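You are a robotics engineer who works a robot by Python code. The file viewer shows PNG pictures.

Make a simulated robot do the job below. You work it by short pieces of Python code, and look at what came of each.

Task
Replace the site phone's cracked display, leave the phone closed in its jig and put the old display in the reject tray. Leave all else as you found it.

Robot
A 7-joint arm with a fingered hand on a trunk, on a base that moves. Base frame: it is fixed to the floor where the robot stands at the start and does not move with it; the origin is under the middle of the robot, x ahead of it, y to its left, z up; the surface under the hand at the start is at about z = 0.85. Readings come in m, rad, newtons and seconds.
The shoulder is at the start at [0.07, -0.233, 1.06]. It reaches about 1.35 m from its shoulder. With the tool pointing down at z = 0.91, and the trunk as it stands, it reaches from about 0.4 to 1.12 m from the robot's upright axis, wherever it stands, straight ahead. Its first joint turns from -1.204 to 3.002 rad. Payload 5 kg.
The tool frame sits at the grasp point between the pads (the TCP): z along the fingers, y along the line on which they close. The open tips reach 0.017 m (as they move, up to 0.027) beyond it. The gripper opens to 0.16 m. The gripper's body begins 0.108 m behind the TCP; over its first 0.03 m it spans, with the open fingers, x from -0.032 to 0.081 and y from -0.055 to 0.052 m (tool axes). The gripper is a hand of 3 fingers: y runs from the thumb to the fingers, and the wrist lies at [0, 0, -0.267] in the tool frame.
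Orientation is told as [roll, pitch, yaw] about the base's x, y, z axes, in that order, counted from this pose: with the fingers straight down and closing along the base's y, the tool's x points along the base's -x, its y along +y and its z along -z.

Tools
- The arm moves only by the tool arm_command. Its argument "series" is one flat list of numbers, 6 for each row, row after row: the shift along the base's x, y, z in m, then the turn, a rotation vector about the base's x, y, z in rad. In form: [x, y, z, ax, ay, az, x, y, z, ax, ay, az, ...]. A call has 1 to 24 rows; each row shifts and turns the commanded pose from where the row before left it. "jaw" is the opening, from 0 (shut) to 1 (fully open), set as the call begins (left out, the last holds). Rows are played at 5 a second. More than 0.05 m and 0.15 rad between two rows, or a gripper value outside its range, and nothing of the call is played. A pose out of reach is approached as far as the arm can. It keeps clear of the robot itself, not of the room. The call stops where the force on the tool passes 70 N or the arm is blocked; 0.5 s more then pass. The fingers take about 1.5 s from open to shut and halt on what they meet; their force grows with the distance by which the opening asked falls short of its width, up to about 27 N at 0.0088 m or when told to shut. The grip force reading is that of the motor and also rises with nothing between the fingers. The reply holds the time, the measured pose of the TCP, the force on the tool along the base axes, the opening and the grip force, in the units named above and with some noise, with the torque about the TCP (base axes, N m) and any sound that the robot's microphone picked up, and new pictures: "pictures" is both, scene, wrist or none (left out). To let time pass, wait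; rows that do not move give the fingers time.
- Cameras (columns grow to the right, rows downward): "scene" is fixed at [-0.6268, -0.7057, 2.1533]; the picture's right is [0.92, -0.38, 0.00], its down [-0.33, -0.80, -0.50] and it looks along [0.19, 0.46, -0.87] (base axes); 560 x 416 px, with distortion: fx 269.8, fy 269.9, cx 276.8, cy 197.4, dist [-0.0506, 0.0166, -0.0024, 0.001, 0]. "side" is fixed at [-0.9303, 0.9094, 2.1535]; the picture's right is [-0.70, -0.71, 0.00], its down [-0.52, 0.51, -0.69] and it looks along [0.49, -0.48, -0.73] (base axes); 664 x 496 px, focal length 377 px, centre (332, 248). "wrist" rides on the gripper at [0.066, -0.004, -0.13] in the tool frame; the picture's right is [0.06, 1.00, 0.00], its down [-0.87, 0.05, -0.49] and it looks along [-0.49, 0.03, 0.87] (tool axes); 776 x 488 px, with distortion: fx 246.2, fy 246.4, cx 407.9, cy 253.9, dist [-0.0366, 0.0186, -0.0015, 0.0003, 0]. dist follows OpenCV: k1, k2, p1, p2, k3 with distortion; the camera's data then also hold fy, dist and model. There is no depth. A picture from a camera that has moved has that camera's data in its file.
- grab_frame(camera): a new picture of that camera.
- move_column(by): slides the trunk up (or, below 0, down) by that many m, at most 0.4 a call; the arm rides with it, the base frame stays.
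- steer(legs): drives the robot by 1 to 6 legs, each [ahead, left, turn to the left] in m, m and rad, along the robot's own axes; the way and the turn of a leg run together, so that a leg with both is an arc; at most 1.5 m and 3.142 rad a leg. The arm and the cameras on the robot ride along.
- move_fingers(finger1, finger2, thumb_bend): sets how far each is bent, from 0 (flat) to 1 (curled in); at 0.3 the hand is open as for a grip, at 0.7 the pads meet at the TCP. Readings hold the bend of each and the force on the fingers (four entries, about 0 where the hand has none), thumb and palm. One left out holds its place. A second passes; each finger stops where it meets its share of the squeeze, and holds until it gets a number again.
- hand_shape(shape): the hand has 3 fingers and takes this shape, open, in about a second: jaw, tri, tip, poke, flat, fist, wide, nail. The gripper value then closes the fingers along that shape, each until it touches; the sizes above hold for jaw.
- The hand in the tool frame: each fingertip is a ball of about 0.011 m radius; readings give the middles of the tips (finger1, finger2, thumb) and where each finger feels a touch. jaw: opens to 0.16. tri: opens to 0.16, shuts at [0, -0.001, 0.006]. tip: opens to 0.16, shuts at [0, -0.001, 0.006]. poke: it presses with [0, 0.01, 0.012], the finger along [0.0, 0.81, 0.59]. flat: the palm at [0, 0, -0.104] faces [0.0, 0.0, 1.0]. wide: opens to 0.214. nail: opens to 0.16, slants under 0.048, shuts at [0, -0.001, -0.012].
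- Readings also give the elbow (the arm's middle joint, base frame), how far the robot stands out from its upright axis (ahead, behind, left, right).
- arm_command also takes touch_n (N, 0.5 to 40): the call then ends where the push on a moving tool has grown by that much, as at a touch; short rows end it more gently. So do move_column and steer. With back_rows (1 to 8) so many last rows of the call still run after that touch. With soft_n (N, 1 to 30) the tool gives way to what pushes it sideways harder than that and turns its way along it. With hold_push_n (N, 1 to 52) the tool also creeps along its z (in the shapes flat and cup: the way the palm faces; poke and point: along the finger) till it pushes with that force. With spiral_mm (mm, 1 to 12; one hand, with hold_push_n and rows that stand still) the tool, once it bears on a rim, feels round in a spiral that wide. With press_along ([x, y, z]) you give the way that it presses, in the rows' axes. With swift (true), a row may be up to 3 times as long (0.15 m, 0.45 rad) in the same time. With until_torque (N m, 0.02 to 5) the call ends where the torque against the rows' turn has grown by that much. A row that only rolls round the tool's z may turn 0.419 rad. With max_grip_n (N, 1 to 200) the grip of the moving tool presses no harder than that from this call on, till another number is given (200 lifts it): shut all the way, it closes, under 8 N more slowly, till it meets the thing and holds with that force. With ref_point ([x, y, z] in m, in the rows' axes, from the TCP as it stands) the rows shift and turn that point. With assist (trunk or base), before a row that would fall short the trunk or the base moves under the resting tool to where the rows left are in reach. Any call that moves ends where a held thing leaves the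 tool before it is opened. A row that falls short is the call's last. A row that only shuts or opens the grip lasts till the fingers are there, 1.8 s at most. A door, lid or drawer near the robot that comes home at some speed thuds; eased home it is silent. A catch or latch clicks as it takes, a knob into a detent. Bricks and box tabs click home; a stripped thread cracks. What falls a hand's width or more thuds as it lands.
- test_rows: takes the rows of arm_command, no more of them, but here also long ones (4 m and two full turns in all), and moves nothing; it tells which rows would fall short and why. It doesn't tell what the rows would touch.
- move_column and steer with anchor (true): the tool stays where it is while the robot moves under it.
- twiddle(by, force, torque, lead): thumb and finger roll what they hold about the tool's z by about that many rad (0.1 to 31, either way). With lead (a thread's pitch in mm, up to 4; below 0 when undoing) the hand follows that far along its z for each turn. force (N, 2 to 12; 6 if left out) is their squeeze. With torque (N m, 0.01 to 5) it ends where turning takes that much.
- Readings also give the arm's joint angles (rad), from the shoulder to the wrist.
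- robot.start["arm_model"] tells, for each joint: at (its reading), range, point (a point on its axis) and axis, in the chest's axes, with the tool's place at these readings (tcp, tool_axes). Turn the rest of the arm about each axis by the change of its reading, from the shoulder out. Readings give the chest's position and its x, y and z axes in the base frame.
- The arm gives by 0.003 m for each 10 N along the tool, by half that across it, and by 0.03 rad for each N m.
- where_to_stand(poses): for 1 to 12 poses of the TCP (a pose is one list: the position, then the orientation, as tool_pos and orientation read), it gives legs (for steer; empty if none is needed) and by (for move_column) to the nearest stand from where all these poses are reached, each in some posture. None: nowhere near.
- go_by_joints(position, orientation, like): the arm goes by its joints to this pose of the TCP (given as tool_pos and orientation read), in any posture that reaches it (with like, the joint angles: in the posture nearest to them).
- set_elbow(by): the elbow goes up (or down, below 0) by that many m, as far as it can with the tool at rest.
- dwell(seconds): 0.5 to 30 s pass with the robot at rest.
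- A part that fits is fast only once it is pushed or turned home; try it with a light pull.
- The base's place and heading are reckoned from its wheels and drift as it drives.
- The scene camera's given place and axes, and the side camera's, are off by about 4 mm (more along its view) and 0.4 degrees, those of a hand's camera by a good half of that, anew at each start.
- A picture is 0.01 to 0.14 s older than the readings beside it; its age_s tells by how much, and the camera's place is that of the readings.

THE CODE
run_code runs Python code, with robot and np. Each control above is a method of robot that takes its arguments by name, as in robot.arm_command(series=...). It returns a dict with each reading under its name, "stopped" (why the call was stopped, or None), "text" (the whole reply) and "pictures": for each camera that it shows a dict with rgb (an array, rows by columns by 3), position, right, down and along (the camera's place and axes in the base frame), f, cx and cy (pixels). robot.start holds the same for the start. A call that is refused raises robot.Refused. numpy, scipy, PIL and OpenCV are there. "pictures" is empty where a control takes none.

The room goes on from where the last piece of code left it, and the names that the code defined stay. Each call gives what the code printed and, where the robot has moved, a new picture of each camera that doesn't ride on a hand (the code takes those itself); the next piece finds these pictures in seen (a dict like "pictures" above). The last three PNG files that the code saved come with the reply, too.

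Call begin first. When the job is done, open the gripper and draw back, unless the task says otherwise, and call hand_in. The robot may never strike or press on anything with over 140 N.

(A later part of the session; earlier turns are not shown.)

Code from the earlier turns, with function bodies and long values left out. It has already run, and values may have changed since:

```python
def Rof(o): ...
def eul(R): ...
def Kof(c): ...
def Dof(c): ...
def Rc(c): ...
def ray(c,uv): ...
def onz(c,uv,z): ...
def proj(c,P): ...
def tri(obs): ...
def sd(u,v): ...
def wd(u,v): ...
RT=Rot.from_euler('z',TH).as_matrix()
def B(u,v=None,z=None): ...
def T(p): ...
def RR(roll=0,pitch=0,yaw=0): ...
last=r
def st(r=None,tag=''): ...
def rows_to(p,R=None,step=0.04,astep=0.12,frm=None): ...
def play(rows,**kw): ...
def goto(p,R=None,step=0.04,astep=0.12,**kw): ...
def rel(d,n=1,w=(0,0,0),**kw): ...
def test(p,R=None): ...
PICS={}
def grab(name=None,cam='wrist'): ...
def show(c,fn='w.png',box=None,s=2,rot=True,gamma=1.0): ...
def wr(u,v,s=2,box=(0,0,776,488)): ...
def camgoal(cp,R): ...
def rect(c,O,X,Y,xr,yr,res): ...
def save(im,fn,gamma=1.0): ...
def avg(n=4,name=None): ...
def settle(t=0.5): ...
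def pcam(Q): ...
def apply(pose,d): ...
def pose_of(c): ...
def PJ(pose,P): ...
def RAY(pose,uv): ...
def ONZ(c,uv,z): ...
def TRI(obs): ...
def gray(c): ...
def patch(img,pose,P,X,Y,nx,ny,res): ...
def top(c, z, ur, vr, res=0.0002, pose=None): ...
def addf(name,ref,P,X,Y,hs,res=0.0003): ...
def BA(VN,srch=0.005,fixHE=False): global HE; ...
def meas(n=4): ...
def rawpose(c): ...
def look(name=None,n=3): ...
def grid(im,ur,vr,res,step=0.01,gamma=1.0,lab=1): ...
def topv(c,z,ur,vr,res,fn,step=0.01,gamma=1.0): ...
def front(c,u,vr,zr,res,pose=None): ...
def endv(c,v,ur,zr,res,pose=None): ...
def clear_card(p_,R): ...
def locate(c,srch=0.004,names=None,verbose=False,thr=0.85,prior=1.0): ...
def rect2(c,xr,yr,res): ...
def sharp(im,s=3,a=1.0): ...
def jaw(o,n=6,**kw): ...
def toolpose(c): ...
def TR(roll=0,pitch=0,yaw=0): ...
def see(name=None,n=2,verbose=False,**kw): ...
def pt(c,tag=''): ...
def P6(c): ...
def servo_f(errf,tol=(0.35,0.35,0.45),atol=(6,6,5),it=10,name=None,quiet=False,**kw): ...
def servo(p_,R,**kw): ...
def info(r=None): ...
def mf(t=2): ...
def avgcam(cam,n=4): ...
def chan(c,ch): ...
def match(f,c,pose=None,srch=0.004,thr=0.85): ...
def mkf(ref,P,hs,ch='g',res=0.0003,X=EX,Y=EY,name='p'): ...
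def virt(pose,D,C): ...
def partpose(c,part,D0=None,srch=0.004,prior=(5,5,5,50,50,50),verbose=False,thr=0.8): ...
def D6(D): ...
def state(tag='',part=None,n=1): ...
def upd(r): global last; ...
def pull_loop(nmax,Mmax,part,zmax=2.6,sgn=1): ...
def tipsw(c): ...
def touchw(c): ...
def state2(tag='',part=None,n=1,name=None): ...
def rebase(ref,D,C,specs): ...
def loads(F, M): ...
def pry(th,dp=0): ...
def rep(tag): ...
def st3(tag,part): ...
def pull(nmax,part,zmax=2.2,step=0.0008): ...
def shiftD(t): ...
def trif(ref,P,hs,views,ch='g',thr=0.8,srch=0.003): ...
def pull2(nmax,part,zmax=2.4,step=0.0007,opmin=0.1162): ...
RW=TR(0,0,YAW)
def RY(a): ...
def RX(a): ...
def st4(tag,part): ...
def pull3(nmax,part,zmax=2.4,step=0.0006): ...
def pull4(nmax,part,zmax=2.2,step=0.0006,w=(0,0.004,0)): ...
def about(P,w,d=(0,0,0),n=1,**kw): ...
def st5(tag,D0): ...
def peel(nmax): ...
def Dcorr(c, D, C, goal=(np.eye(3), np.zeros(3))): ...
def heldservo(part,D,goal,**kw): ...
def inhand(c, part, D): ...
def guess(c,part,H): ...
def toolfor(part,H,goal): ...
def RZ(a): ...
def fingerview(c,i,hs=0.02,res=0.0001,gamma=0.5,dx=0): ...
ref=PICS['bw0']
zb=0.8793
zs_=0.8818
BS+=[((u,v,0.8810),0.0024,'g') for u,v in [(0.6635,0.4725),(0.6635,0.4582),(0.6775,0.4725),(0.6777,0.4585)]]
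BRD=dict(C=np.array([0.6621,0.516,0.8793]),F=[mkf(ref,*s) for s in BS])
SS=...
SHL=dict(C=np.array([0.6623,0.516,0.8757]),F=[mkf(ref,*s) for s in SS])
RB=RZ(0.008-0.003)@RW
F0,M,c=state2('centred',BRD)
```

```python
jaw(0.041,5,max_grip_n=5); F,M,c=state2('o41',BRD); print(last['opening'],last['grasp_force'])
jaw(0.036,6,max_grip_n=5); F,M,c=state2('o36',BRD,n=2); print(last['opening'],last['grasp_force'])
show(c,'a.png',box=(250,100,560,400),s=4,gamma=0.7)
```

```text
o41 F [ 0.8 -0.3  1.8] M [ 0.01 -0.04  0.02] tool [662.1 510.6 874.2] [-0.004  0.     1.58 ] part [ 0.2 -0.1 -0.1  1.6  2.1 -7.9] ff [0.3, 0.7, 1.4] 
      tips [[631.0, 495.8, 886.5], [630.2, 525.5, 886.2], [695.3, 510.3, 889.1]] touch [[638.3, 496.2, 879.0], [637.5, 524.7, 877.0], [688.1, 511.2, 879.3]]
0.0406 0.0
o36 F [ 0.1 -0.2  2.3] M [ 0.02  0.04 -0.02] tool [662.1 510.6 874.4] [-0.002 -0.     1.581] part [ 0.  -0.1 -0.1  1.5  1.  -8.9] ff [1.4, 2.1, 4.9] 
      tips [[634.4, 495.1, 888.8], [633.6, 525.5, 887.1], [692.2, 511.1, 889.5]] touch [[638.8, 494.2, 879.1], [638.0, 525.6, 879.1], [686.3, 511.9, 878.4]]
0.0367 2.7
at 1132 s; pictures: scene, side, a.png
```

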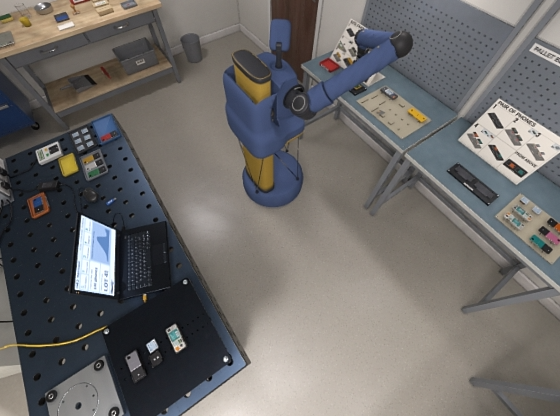

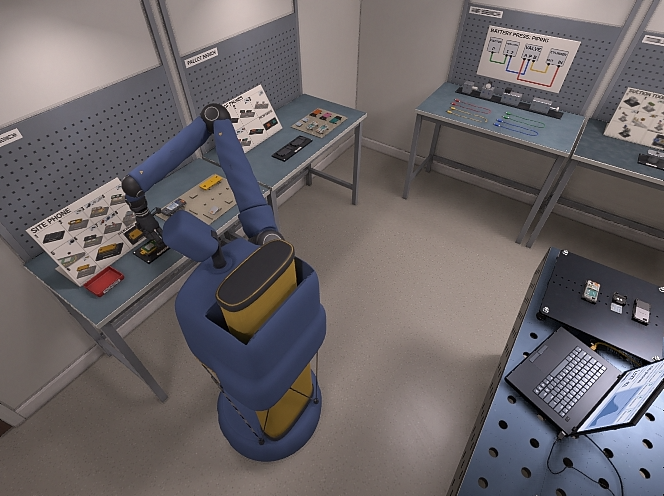

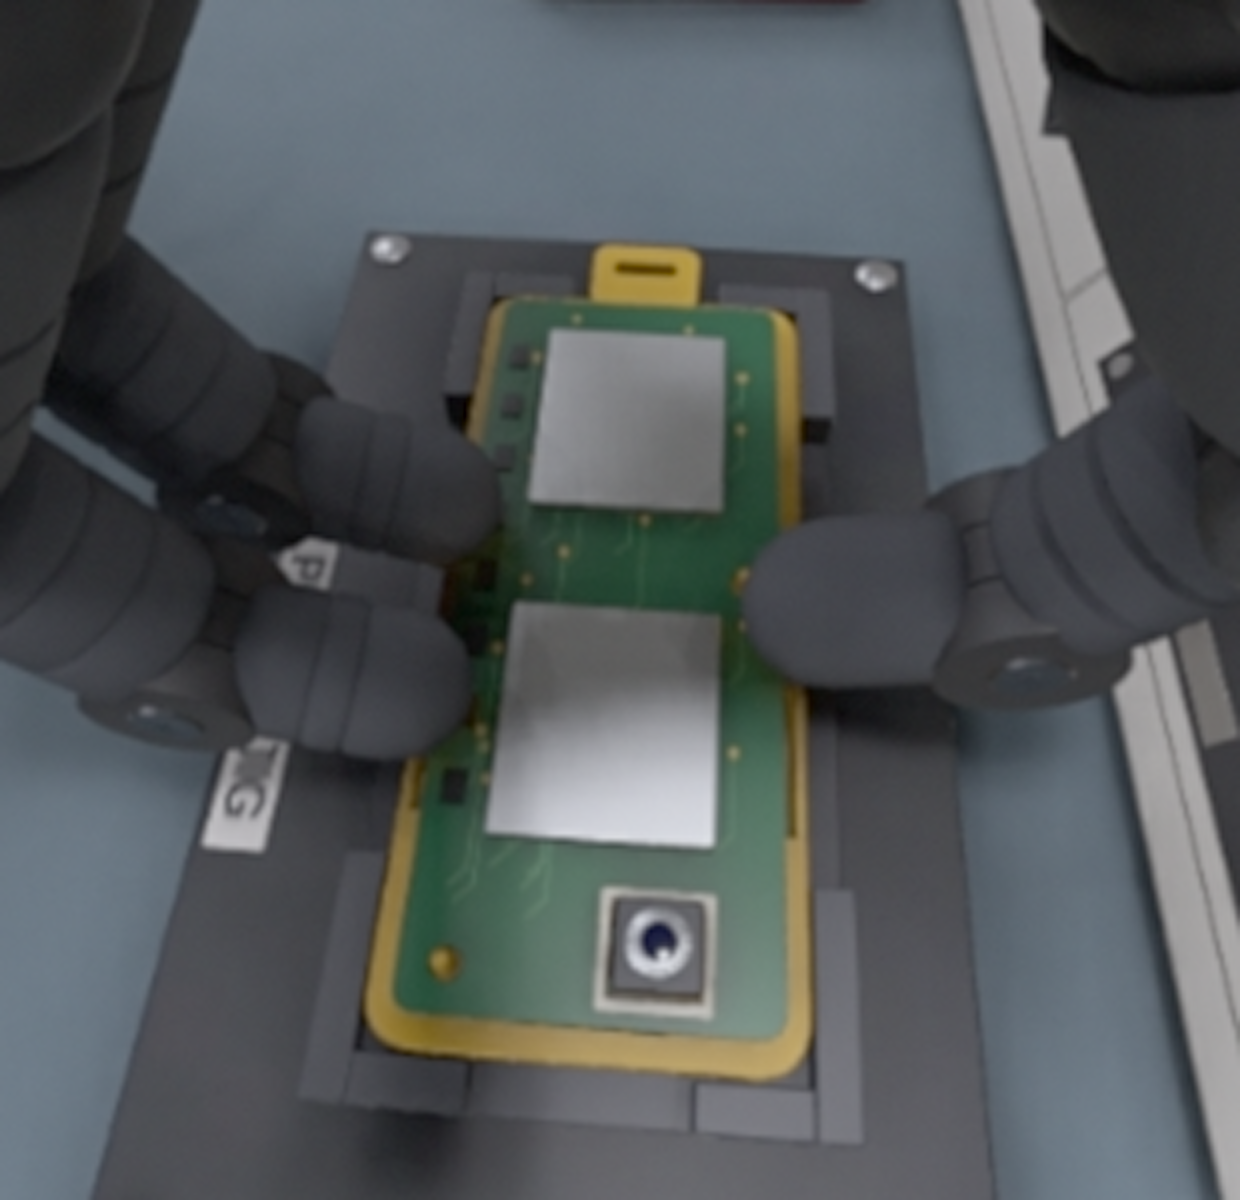

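```python
jaw(0.044,6)
RB2=RY(0.022)@RW
c=servo((0.6618,0.510,0.8745),RB2,tol=(0.4,0.9,0.5),atol=(6,6,6),it=10,quiet=True)
F0,M,c=state2('o44',BRD)
for i in range(6):
    rel((0,0,-0.0007),1); F,M,c=state2('dn%d'%i,BRD)
    if F[2]>2.0: break
```

```text
it 2 err mm [-0.31 -0.73 -0.18] mrad [-1.2  2.6 -1. ] n 5 F [-0.8  0.7  0.1]
o44 F [-0.4 -0.2  0.4] M [ 0.05 -0.   -0.02] tool [662.1 510.7 874.6] [ 0.019 -0.001  1.575] part [ 0.3 -0.1 -0.2  3.8  5.6 -9. ] ff [0.0, 0.0, 0.0] 
      tips [[628.8, 495.3, 888.1], [629.9, 525.4, 888.2], [696.3, 511.4, 888.2]] touch []
dn0 F [-0.  -0.1  0. ] M [-0.02 -0.02  0.  ] tool [661.7 510.1 873.8] [ 0.019 -0.002  1.575] part [ 0.3 -0.2 -0.   3.2  3.3 -8.5] ff [0.0, 0.0, 0.0] 
      tips [[628.4, 494.7, 887.2], [629.5, 524.8, 887.4], [696.0, 510.8, 887.4]] touch []
dn1 F [-0.   0.6  2.2] M [-0.05 -0.04  0.02] tool [662.2 509.8 873.5] [ 0.017 -0.003  1.574] part [ -0.3  -0.3  -0.1   5.2   4.4 -10.5] ff [0.0, 0.1, 3.0] 
      tips [[628.8, 494.3, 886.8], [629.9, 524.4, 886.9], [695.6, 509.9, 886.6]] touch [None, None, [686.8, 510.6, 876.2]]
at 1141 s; pictures: scene, side
```

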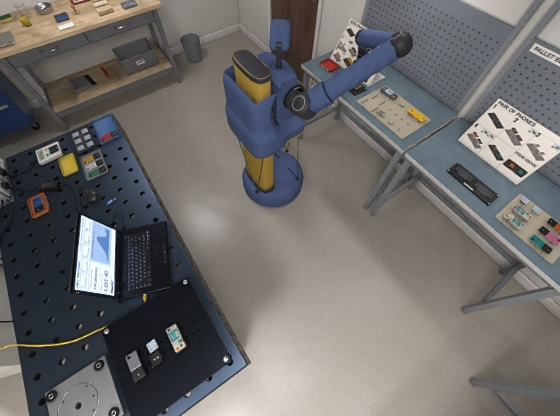

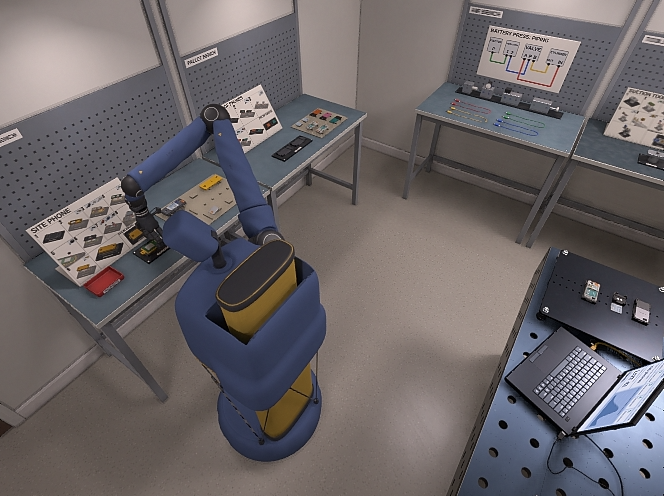

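```python
jaw(0.036,7,max_grip_n=5); F,M,c=state2('o36',BRD,n=2); print(last['opening'],last['grasp_force'])
for i in range(3):
    rel((0,0,0.001),1); F,M,c=state2('up%d'%i,BRD,n=2); print('   shell',np.round(D6(partpose(c,SHL,prior=(2,2,2,10,10,20))),1),last['opening'],last['grasp_force'])
show(c,'a.png',box=(250,100,560,400),s=4,gamma=0.7)
```

```text
o36 F [1.4 0.3 3.6] M [ 0.   -0.03 -0.02] tool [662.3 509.8 873.7] [ 0.019 -0.001  1.574] part [ -0.6  -0.2  -0.1   3.3   3.3 -13.1] ff [0.8, 1.1, 3.0] 
      tips [[633.8, 495.2, 888.3], [633.8, 524.1, 887.8], [691.8, 509.9, 888.3]] touch [[636.6, 494.6, 879.1], [636.9, 524.4, 879.5], [686.3, 510.2, 879.0]]
0.0388 4.4
up0 F [ 1.2 -0.4  0.4] M [ 0.03  0.   -0.02] tool [661.6 509.9 874.6] [ 0.02  -0.001  1.574] part [ -0.5  -0.1   0.3   1.7  20.1 -16.1] ff [0.7, 0.7, 3.6] 
      tips [[634.2, 495.1, 889.2], [633.4, 524.8, 888.3], [690.9, 509.8, 888.8]] touch [[637.2, 496.8, 879.7], [637.5, 525.5, 879.1], [684.6, 511.8, 877.8]]
   shell [-0.4 -0.  -0.6  0.9 -0.5 -1.6] 0.0371 2.4
up1 F [ 1.1 -0.6  0.8] M [ 0.03  0.   -0.01] tool [661.6 509.9 874.8] [ 0.02  -0.001  1.574] part [ -0.5  -0.1  -0.1   1.8   5.2 -15.9] ff [0.8, 0.2, 3.5] 
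      tips [[634.2, 494.7, 888.6], [634.0, 524.7, 888.5], [691.0, 509.8, 889.0]] touch [[638.0, 498.0, 879.4], None, [684.8, 511.8, 879.3]]
   shell [-0.4  0.1 -0.7  1.7 -2.7 -2.1] 0.0358 0.4
up2 F [-0.1  0.2 -0.2] M [ 0.01 -0.01 -0.01] tool [661.7 509.6 875.4] [ 0.019 -0.001  1.575] part [  0.5  -0.3   0.3   3.1   4.8 -18.5] ff [0.0, 0.0, 2.9] 
      tips [[634.3, 494.4, 889.3], [633.1, 524.5, 889.1], [691.7, 509.2, 890.6]] touch [None, None, [687.2, 511.3, 878.6]]
   shell [-0.2 -0.  -0.7  0.9 -1.  -2.5] 0.0358 0.2
at 1149 s; pictures: scene, side, a.png
```

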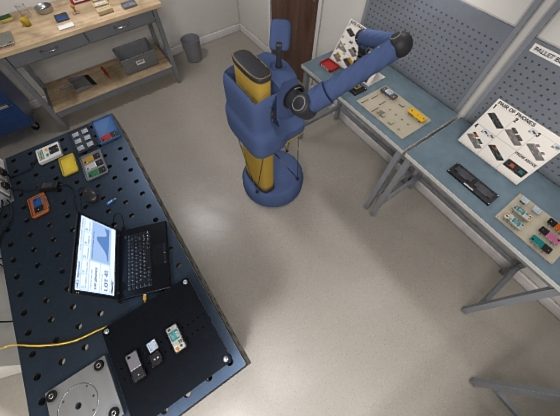

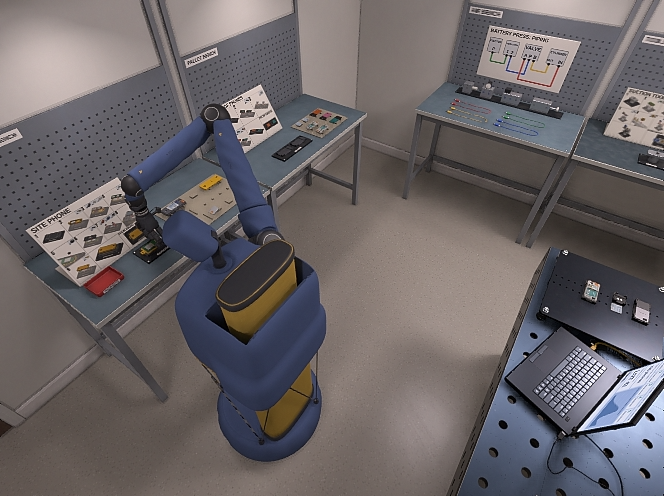

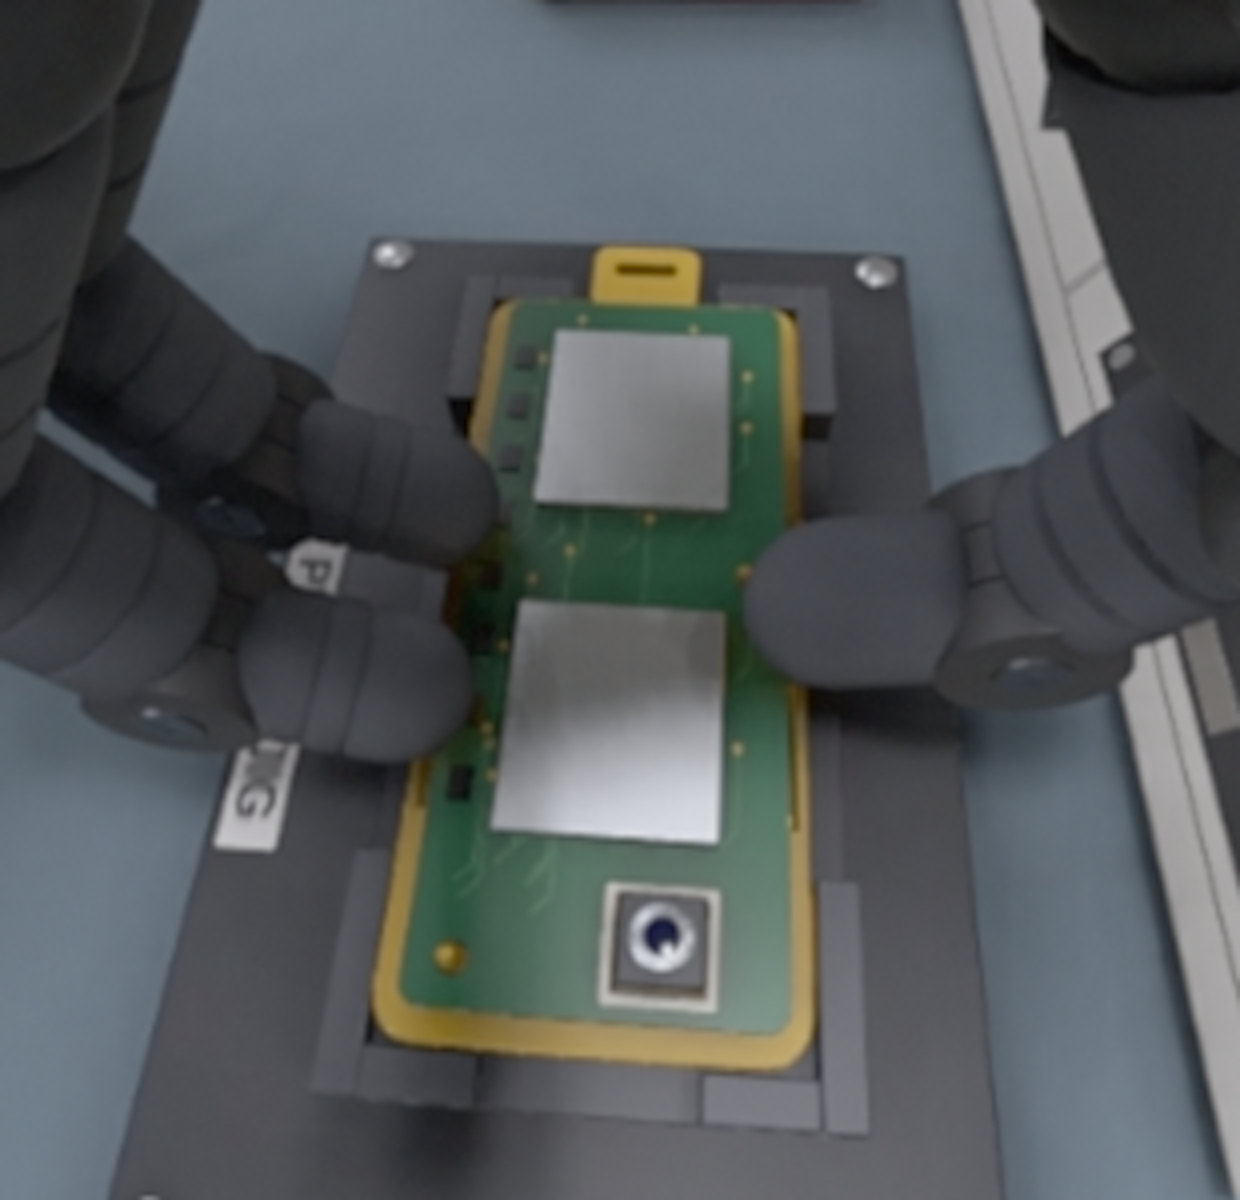

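```python
about(np.array([0.688,0.510,0.8785]),(0,-0.02,0),(0.0006,0,-0.0006),2)
F,M,c=state2('lev',BRD)
for i in range(5):
    if F[2]>2.8: break
    rel((0,0,-0.0007),1); F,M,c=state2('dn%d'%i,BRD)
play([[0]*6]*6,jaw=0.0,max_grip_n=5)
F,M,c=state2('shut',BRD,n=2); print(last['opening'],last['grasp_force'])
show(c,'a.png',box=(250,100,560,400),s=4,gamma=0.7)
```

```text
lev F [-0.3  0.1  0.9] M [0.02 0.02 0.  ] tool [662.7 509.6 875.2] [ 0.003 -0.001  1.575] part [  1.3  -0.3   0.1   1.6  -5.1 -19.3] ff [0.9, 0.9, 2.9] 
      tips [[634.4, 494.3, 888.7], [633.9, 524.5, 888.4], [692.7, 509.7, 889.3]] touch [[639.0, 493.2, 879.1], [639.8, 524.7, 879.0], [688.0, 509.5, 879.5]]
dn0 F [ 0.4 -0.1  2.8] M [0.04 0.   0.  ] tool [662.  509.8 874.6] [0.002 0.    1.575] part [  1.   -0.2   0.   -1.5   3.5 -16.9] ff [0.7, 1.0, 1.2] 
      tips [[634.3, 494.9, 887.9], [633.9, 524.6, 887.9], [692.0, 509.9, 888.7]] touch [[639.2, 494.3, 879.2], [639.6, 525.3, 879.3], [686.5, 513.3, 878.7]]
dn1 F [-0.9 -1.   4.1] M [0.04 0.05 0.  ] tool [662.4 510.  874.5] [0.003 0.    1.575] part [  1.2  -0.   -0.1  -0.1   3.4 -16.5] ff [1.7, 1.9, 1.6] 
      tips [[634.7, 495.1, 887.8], [633.4, 524.8, 887.9], [691.0, 509.9, 888.2]] touch [[639.2, 495.9, 879.1], [639.9, 525.4, 879.6], [686.3, 513.4, 878.9]]
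shut F [ 0.1 -0.6  3.5] M [-0.    0.04 -0.04] tool [662.7 510.1 874.4] [ 0.002 -0.     1.574] part [  1.1   0.2  -0.3   3.4   2.9 -14.6] ff [2.3, 2.9, 6.6] 
      tips [[635.0, 495.2, 887.6], [635.2, 526.1, 888.2], [691.6, 509.9, 888.7]] touch [[639.2, 494.4, 879.1], [637.5, 525.0, 879.3], [686.2, 512.3, 878.3]]
0.0357 4.5
at 1156 s; pictures: scene, side, a.png
```

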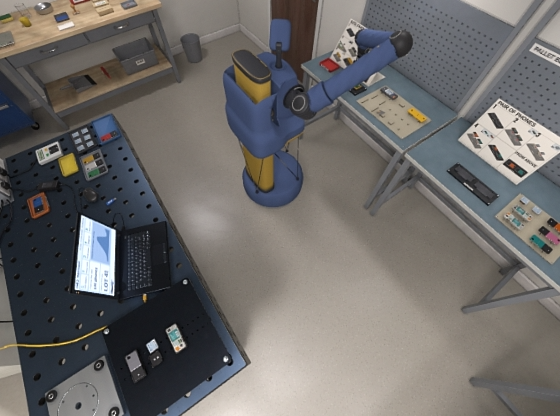

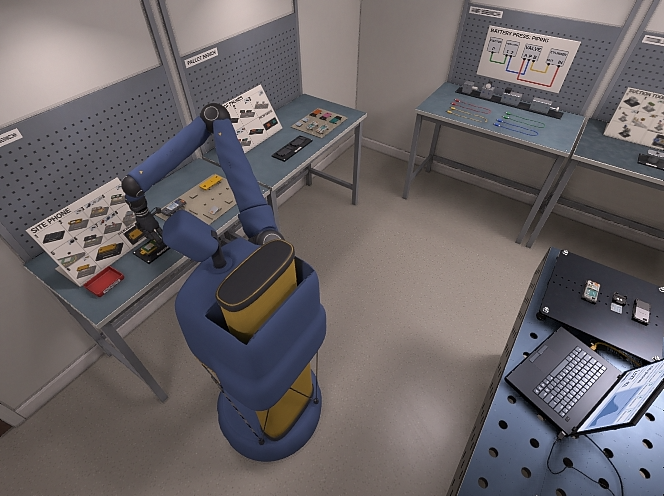

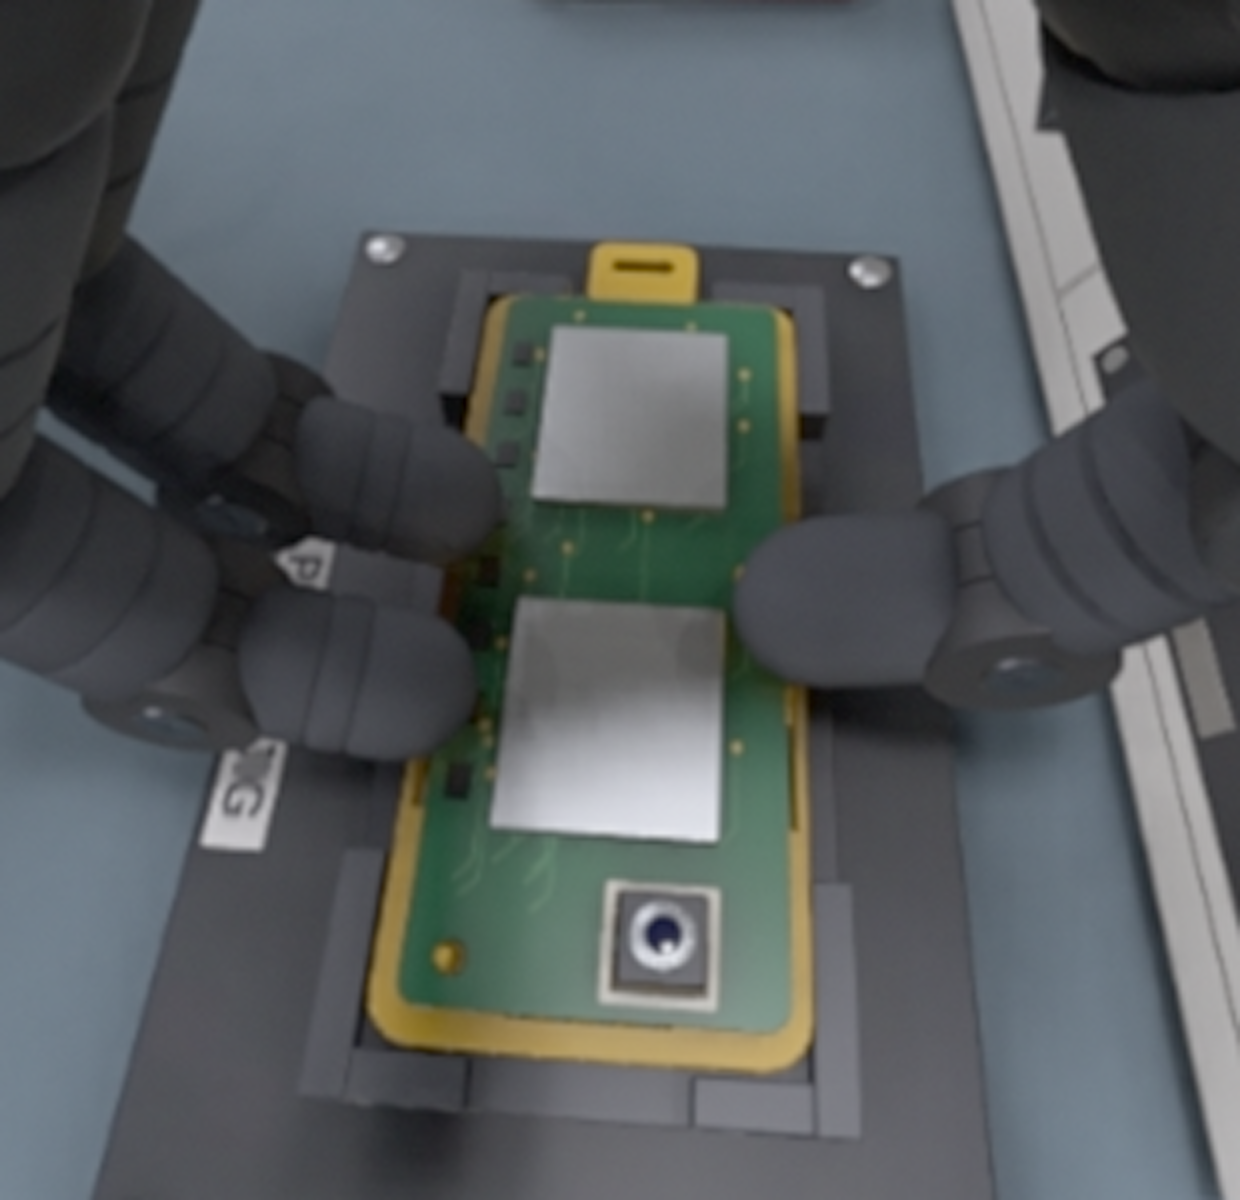

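```python
for i in range(5):
    r=rel((0,0,0.001),1); F,M,c=state2('up%d'%i,BRD,n=2); print('   shell',np.round(D6(partpose(c,SHL,prior=(2,2,2,10,10,20))),1),last['opening'],last['grasp_force'])
    if r['stopped'] or last['opening']<0.030: break
show(c,'a.png',box=(250,100,560,400),s=4,gamma=0.7)
```

```text
up0 F [ 0.3 -0.8  1.5] M [-0.    0.04  0.01] tool [662.1 510.1 874.4] [ 0.003 -0.     1.574] part [  0.8   0.3  -0.3   3.    4.6 -11.9] ff [2.4, 3.0, 4.5] 
      tips [[634.4, 495.2, 887.7], [634.6, 526.1, 888.3], [690.7, 509.8, 889.2]] touch [[639.1, 497.1, 879.0], [639.1, 524.9, 877.8], [683.8, 510.1, 878.1]]
   shell [ 0.3  0.2 -1.8 13.9 -2.2  4.2] 0.0349 3.7
up1 F [-0.3  0.1 -0.1] M [ 0.01 -0.01  0.  ] tool [662.1 509.7 875.2] [ 0.001 -0.     1.575] part [  1.   -0.1   0.3  -1.5  -7.2 -11.7] ff [2.8, 3.4, 4.3] 
      tips [[635.8, 494.2, 888.4], [634.6, 525.7, 889.0], [690.7, 509.4, 890.1]] touch [[639.4, 496.8, 879.2], [639.1, 524.6, 878.4], [685.5, 508.6, 878.6]]
   shell [ 0.4  0.1 -1.5 13.3 -0.1  3.5] 0.0336 4.9
up2 F [-0.7 -0.6 -0.6] M [-0.03 -0.01 -0.04] tool [662.  510.6 875.7] [0.002 0.    1.574] part [  1.1   0.8   0.6   1.7  -1.1 -12.4] ff [1.7, 3.6, 5.8] 
      tips [[635.7, 495.1, 889.0], [634.8, 525.1, 888.9], [689.7, 511.3, 890.9]] touch [[638.6, 493.2, 879.2], [638.9, 525.2, 879.2], [685.2, 509.8, 880.0]]
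   shell [ 0.6  0.3 -2.  15.2  1.4  2. ] 0.033 4.7
up3 F [-0.6 -0.1 -0.2] M [ 0.04 -0.03  0.  ] tool [662.  510.2 876.4] [ 0.002 -0.     1.574] part [  1.1   0.4   1.3   2.1   0.4 -12.6] ff [1.9, 3.5, 5.8] 
      tips [[635.7, 494.7, 889.7], [634.8, 524.7, 889.6], [688.8, 510.1, 890.5]] touch [[639.3, 493.5, 881.2], [638.7, 525.7, 878.8], [684.9, 510.1, 880.2]]
   shell [ 0.6  0.2 -1.6 13.8  0.7  2. ] 0.033 4.7
up4 F [ 0.1 -0.  -0.6] M [ 0.03  0.01 -0.01] tool [662.2 510.6 878.7] [ 0.003 -0.001  1.575] part [  1.8   0.8   3.6   0.3  -3.4 -12.1] ff [1.6, 3.3, 5.2] 
      tips [[635.9, 495.1, 891.9], [635.0, 525.1, 891.8], [688.2, 510.8, 893.8]] touch [[639.0, 496.3, 882.2], [640.3, 525.3, 883.1], [684.4, 510.6, 882.5]]
   shell [ 0.6  0.3 -1.7 15.6 -4.   1.8] 0.0325 5.2
at 1164 s; pictures: scene, side, a.png
```

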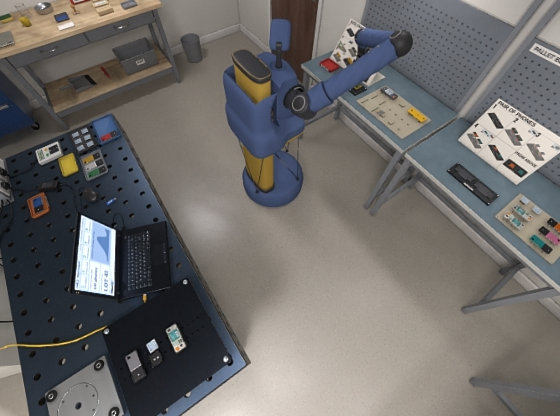

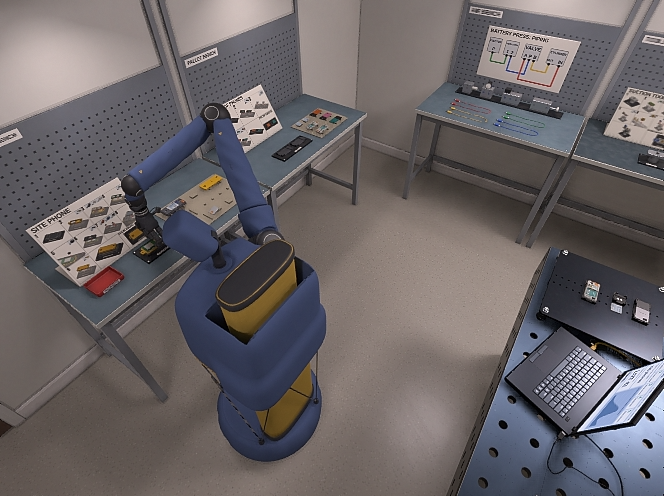

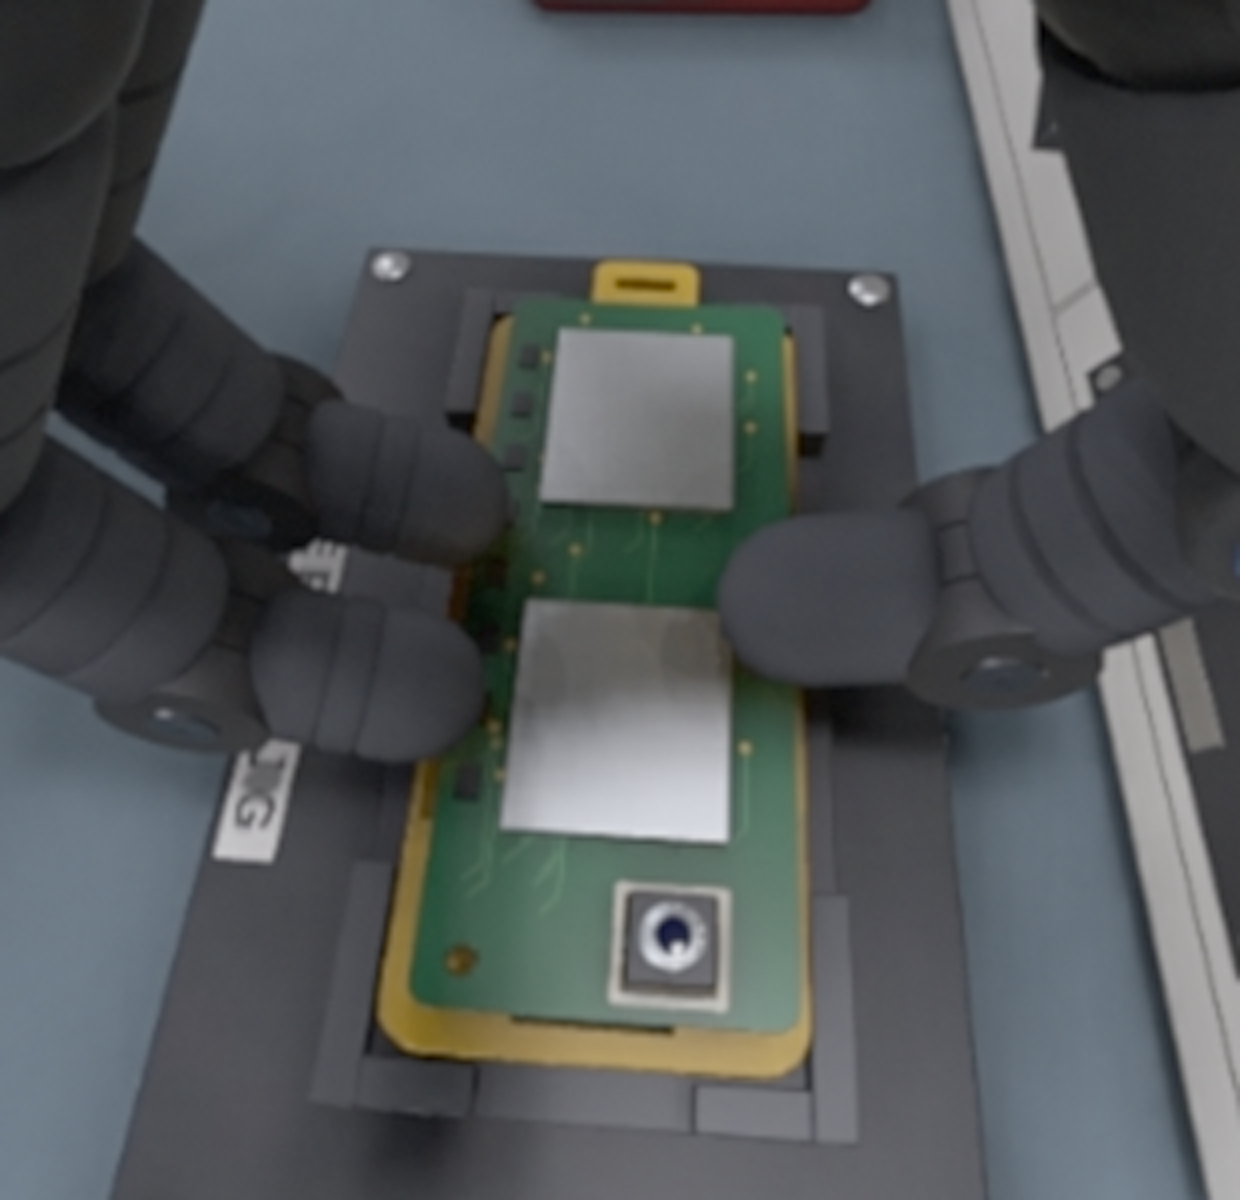

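```python
rel((0,0,0.006),3)
c=see(n=2); D=partpose(c,BRD,(np.eye(3),np.array([0.0018,0.0008,0.0096])),verbose=True); HB=inhand(c,BRD,D); print(last['opening'],last['grasp_force'],last['finger forces'])
rel((0,0,0.02),5)
c=see('brd_hand',n=4); D=partpose(c,BRD,guess(c,BRD,HB),verbose=True); HB=inhand(c,BRD,D); print(last['opening'],last['grasp_force'],last['finger forces'],mf(2),HB[1])
show(c,'a.png',s=2,gamma=0.8)
topv(PICS['mid_rest'],0.865,(0.58,0.86),(0.20,0.40),0.00025,'b.png')
```

```text
part [  2.21  -0.27   9.09   0.75  -4.09 -11.72] feat [0, 1, 2, 3, 4, 6, 7, 8, 9, 10, 11, 12, 13, 15, 16, 17, 18, 19, 20, 21] err [0.08 0.09 0.15 0.21 0.04 0.05 0.31 0.38 0.05 0.05 0.01 0.63 0.29 0.09 0.31 0.29 0.05 0.07 0.07 0.21] sd [0.02 0.05 0.12 1.84 2.98 0.48]
0.0325 4.7 [1.4, 3.1, 0.1, 0.0, 5.2, 0.0]
  part [  2.27  -0.03  28.78   0.79  -5.08 -11.48] feat [0, 1, 2, 3, 4, 6, 7, 8, 9, 10, 11, 12, 13, 15, 16, 17, 18, 19, 20, 21] err [0.05 0.06 0.12 0.2  0.04 0.07 0.35 0.32 0.05 0.02 0.05 0.76 0.3  0.13 0.23 0.31 0.05 0.08 0.06 0.22] sd [0.02 0.05 0.12 1.82 2.98 0.48]
0.0325 5.1 [1.5, 3.2, 0.0, 0.0, 5.1, 0.0] [ 0.0966  0.1743 -0.31  ] [-0.0061 -0.0017 -0.0044]
at 1169 s; pictures: scene, side, a.png, b.png
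```

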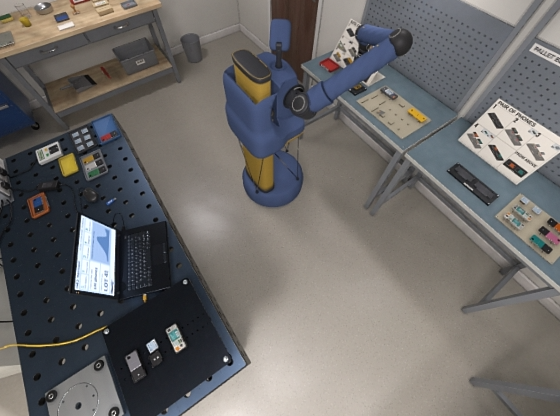

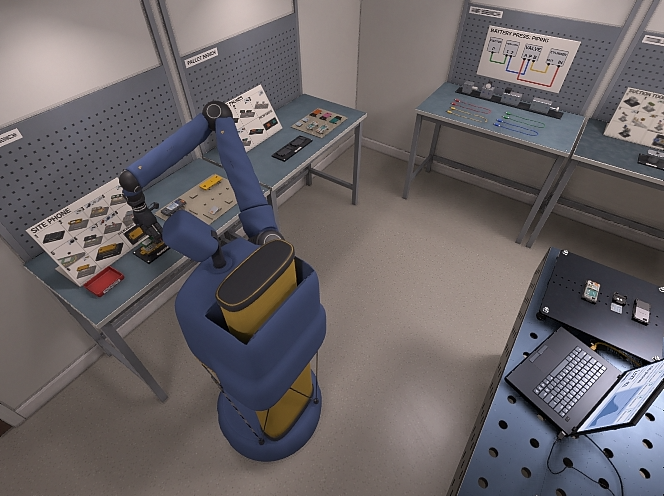

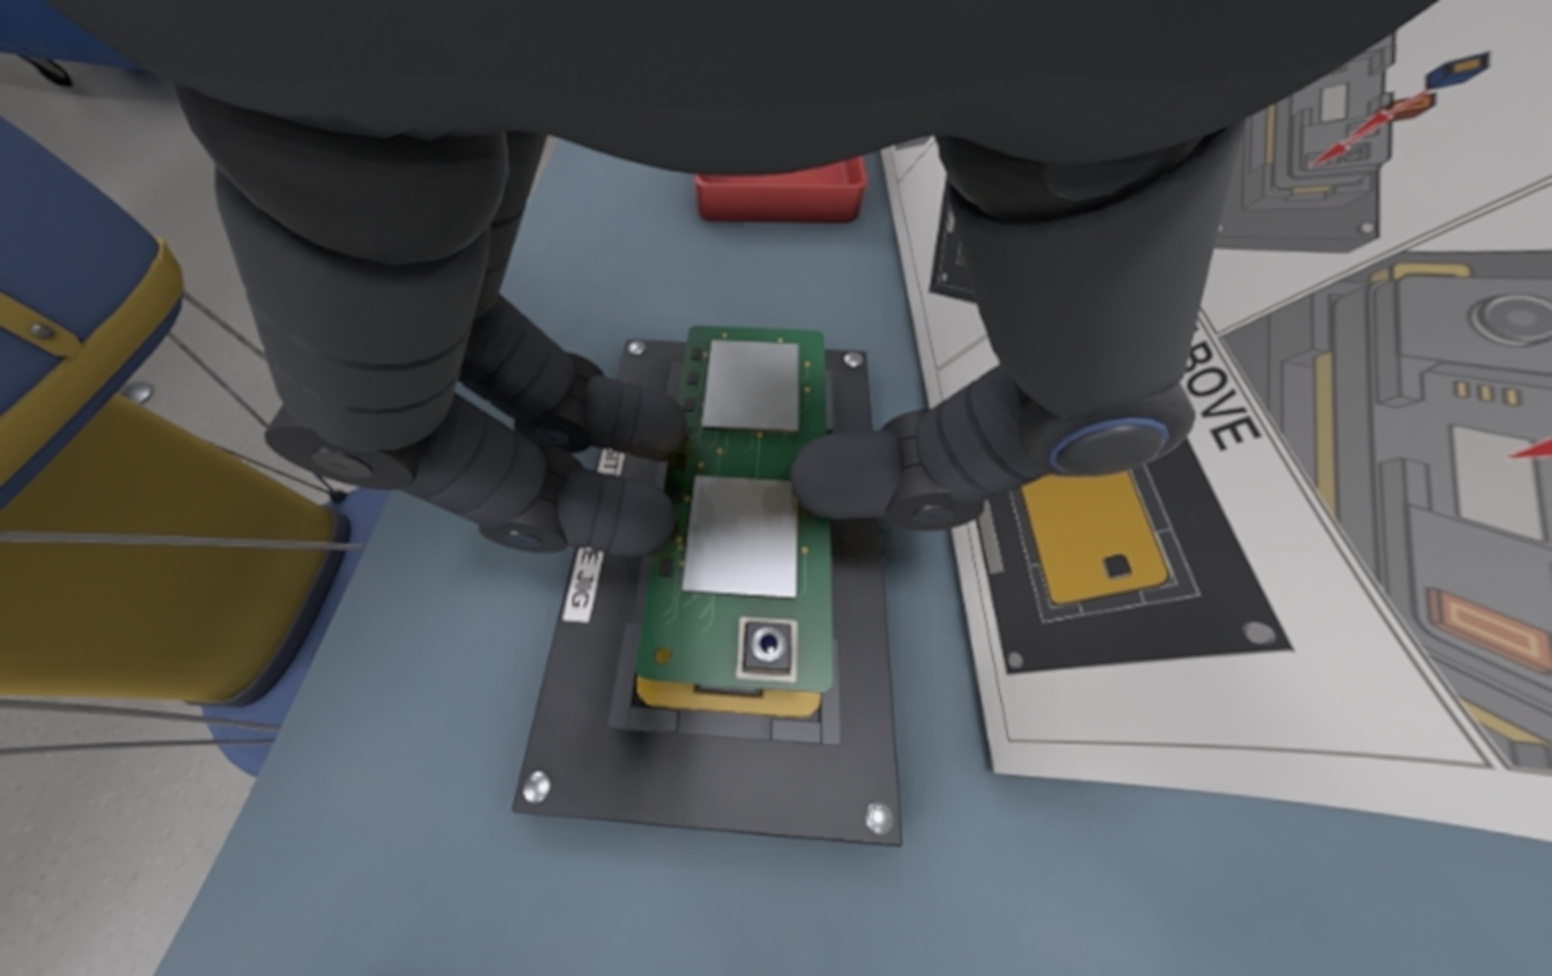

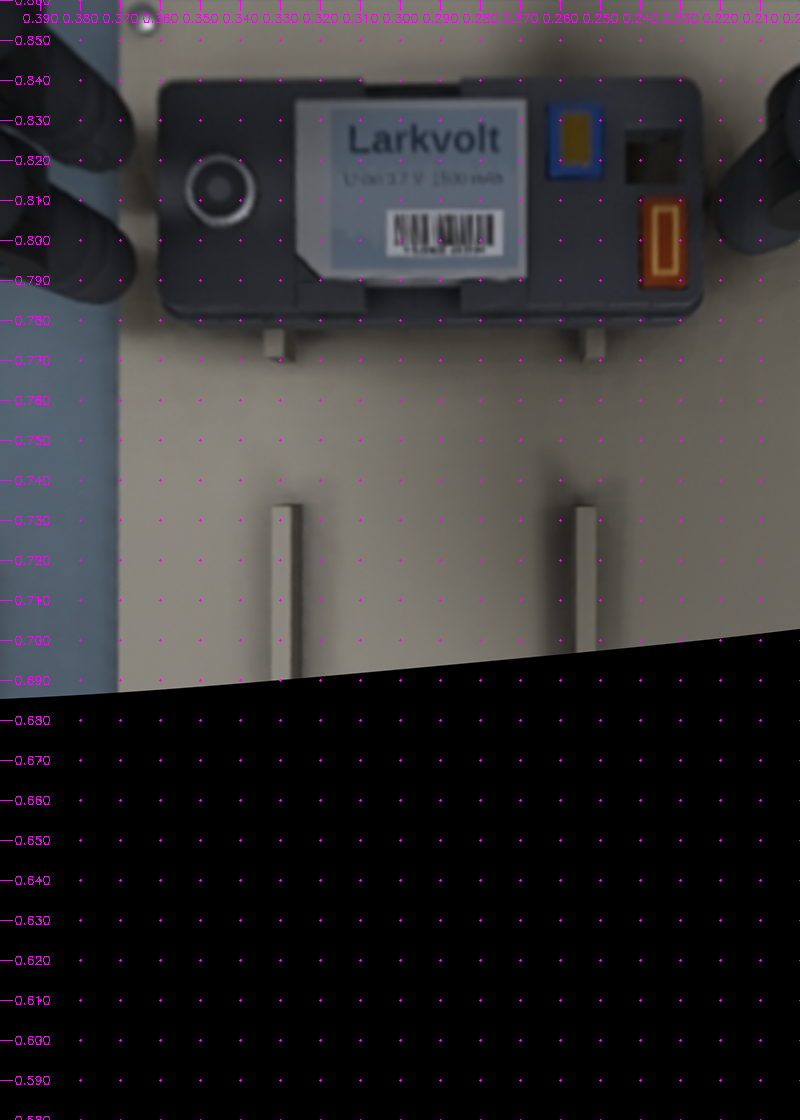

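```python
def tool_on_x(c,px,x):
    # px in the 2x, 180-degree-turned picture
    uv=np.array([776-px[0]/2-0.5,488-px[1]/2-0.5]); Rt,p_=toolpose(c)
    P1=ONZ(c,uv,0.8) ; o=pose_of(c)[1]; a=Rt.T@(o-p_); d=Rt.T@(P1-o); return a+d*(x-a[0])/d[0]
for nm,px,x in [('thumb IP disc',(932,512),0.013),('IP outer',(985,495),0.0),('thumb MP disc',(1108,447),0.016),('MP outer',(1193,410),0.0),('f1 DIP',(518,538),0.025),('f1 PIP',(345,463),0.026),('f1 PIP outer',(267,432),0.015)]:
    print(nm,np.round(tool_on_x(c,px,x),4))
```

```text
thumb IP disc [ 0.013  -0.048  -0.0238]
IP outer [ 0.     -0.0696 -0.0098]
thumb MP disc [ 0.016  -0.0662 -0.0609]
MP outer [ 0.     -0.0939 -0.0528]
f1 DIP [ 0.025   0.0537 -0.0202]
f1 PIP [ 0.026   0.0715 -0.0572]
f1 PIP outer [ 0.015   0.1005 -0.0483]
at 1169 s; pictures: none, as the robot has not moved
```

```python
goal=(RZ(-0.012),np.array([0.6975-0.6621,0.2916-0.516,-0.0127]))
pT,RTt=toolfor(BRD,HB,goal); print(pT,eul(RTt))
r=goto(pT+[0,0,0.045],RT@RTt,step=0.02); print(r['stopped'])
r=goto(pT+[0,0,0.008],RT@RTt,step=0.008); print(r['stopped'])
c=see('brd_pre',n=3,verbose=True); D=partpose(c,BRD,guess(c,BRD,HB),verbose=True); print(inhand(c,BRD,D)[1],last['opening'])
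show(c,'a.png',s=2,gamma=0.8)
topv(c,0.865,(0.62,0.80),(0.20,0.40),0.0002,'b.png')
```

```text
[0.6958 0.2855 0.8622] [0.0062 0.0004 1.5744]
None
None
  part [  36.32 -223.87   -6.54    2.12   -4.28  -11.13] feat [0, 1, 2, 3, 4, 6, 7, 8, 9, 10, 11, 12, 13, 15, 16, 17, 18, 19, 20, 21] err [0.02 0.11 0.25 0.2  0.04 0.17 0.13 0.27 0.16 0.01 0.17 0.41 0.23 0.07 0.85 0.17 0.01 0.24 0.13 0.27] sd [0.02 0.06 0.13 2.14 3.26 0.51]
[-0.0062 -0.0018 -0.0043] 0.0324
at 1174 s; pictures: scene, side, a.png, b.png
```

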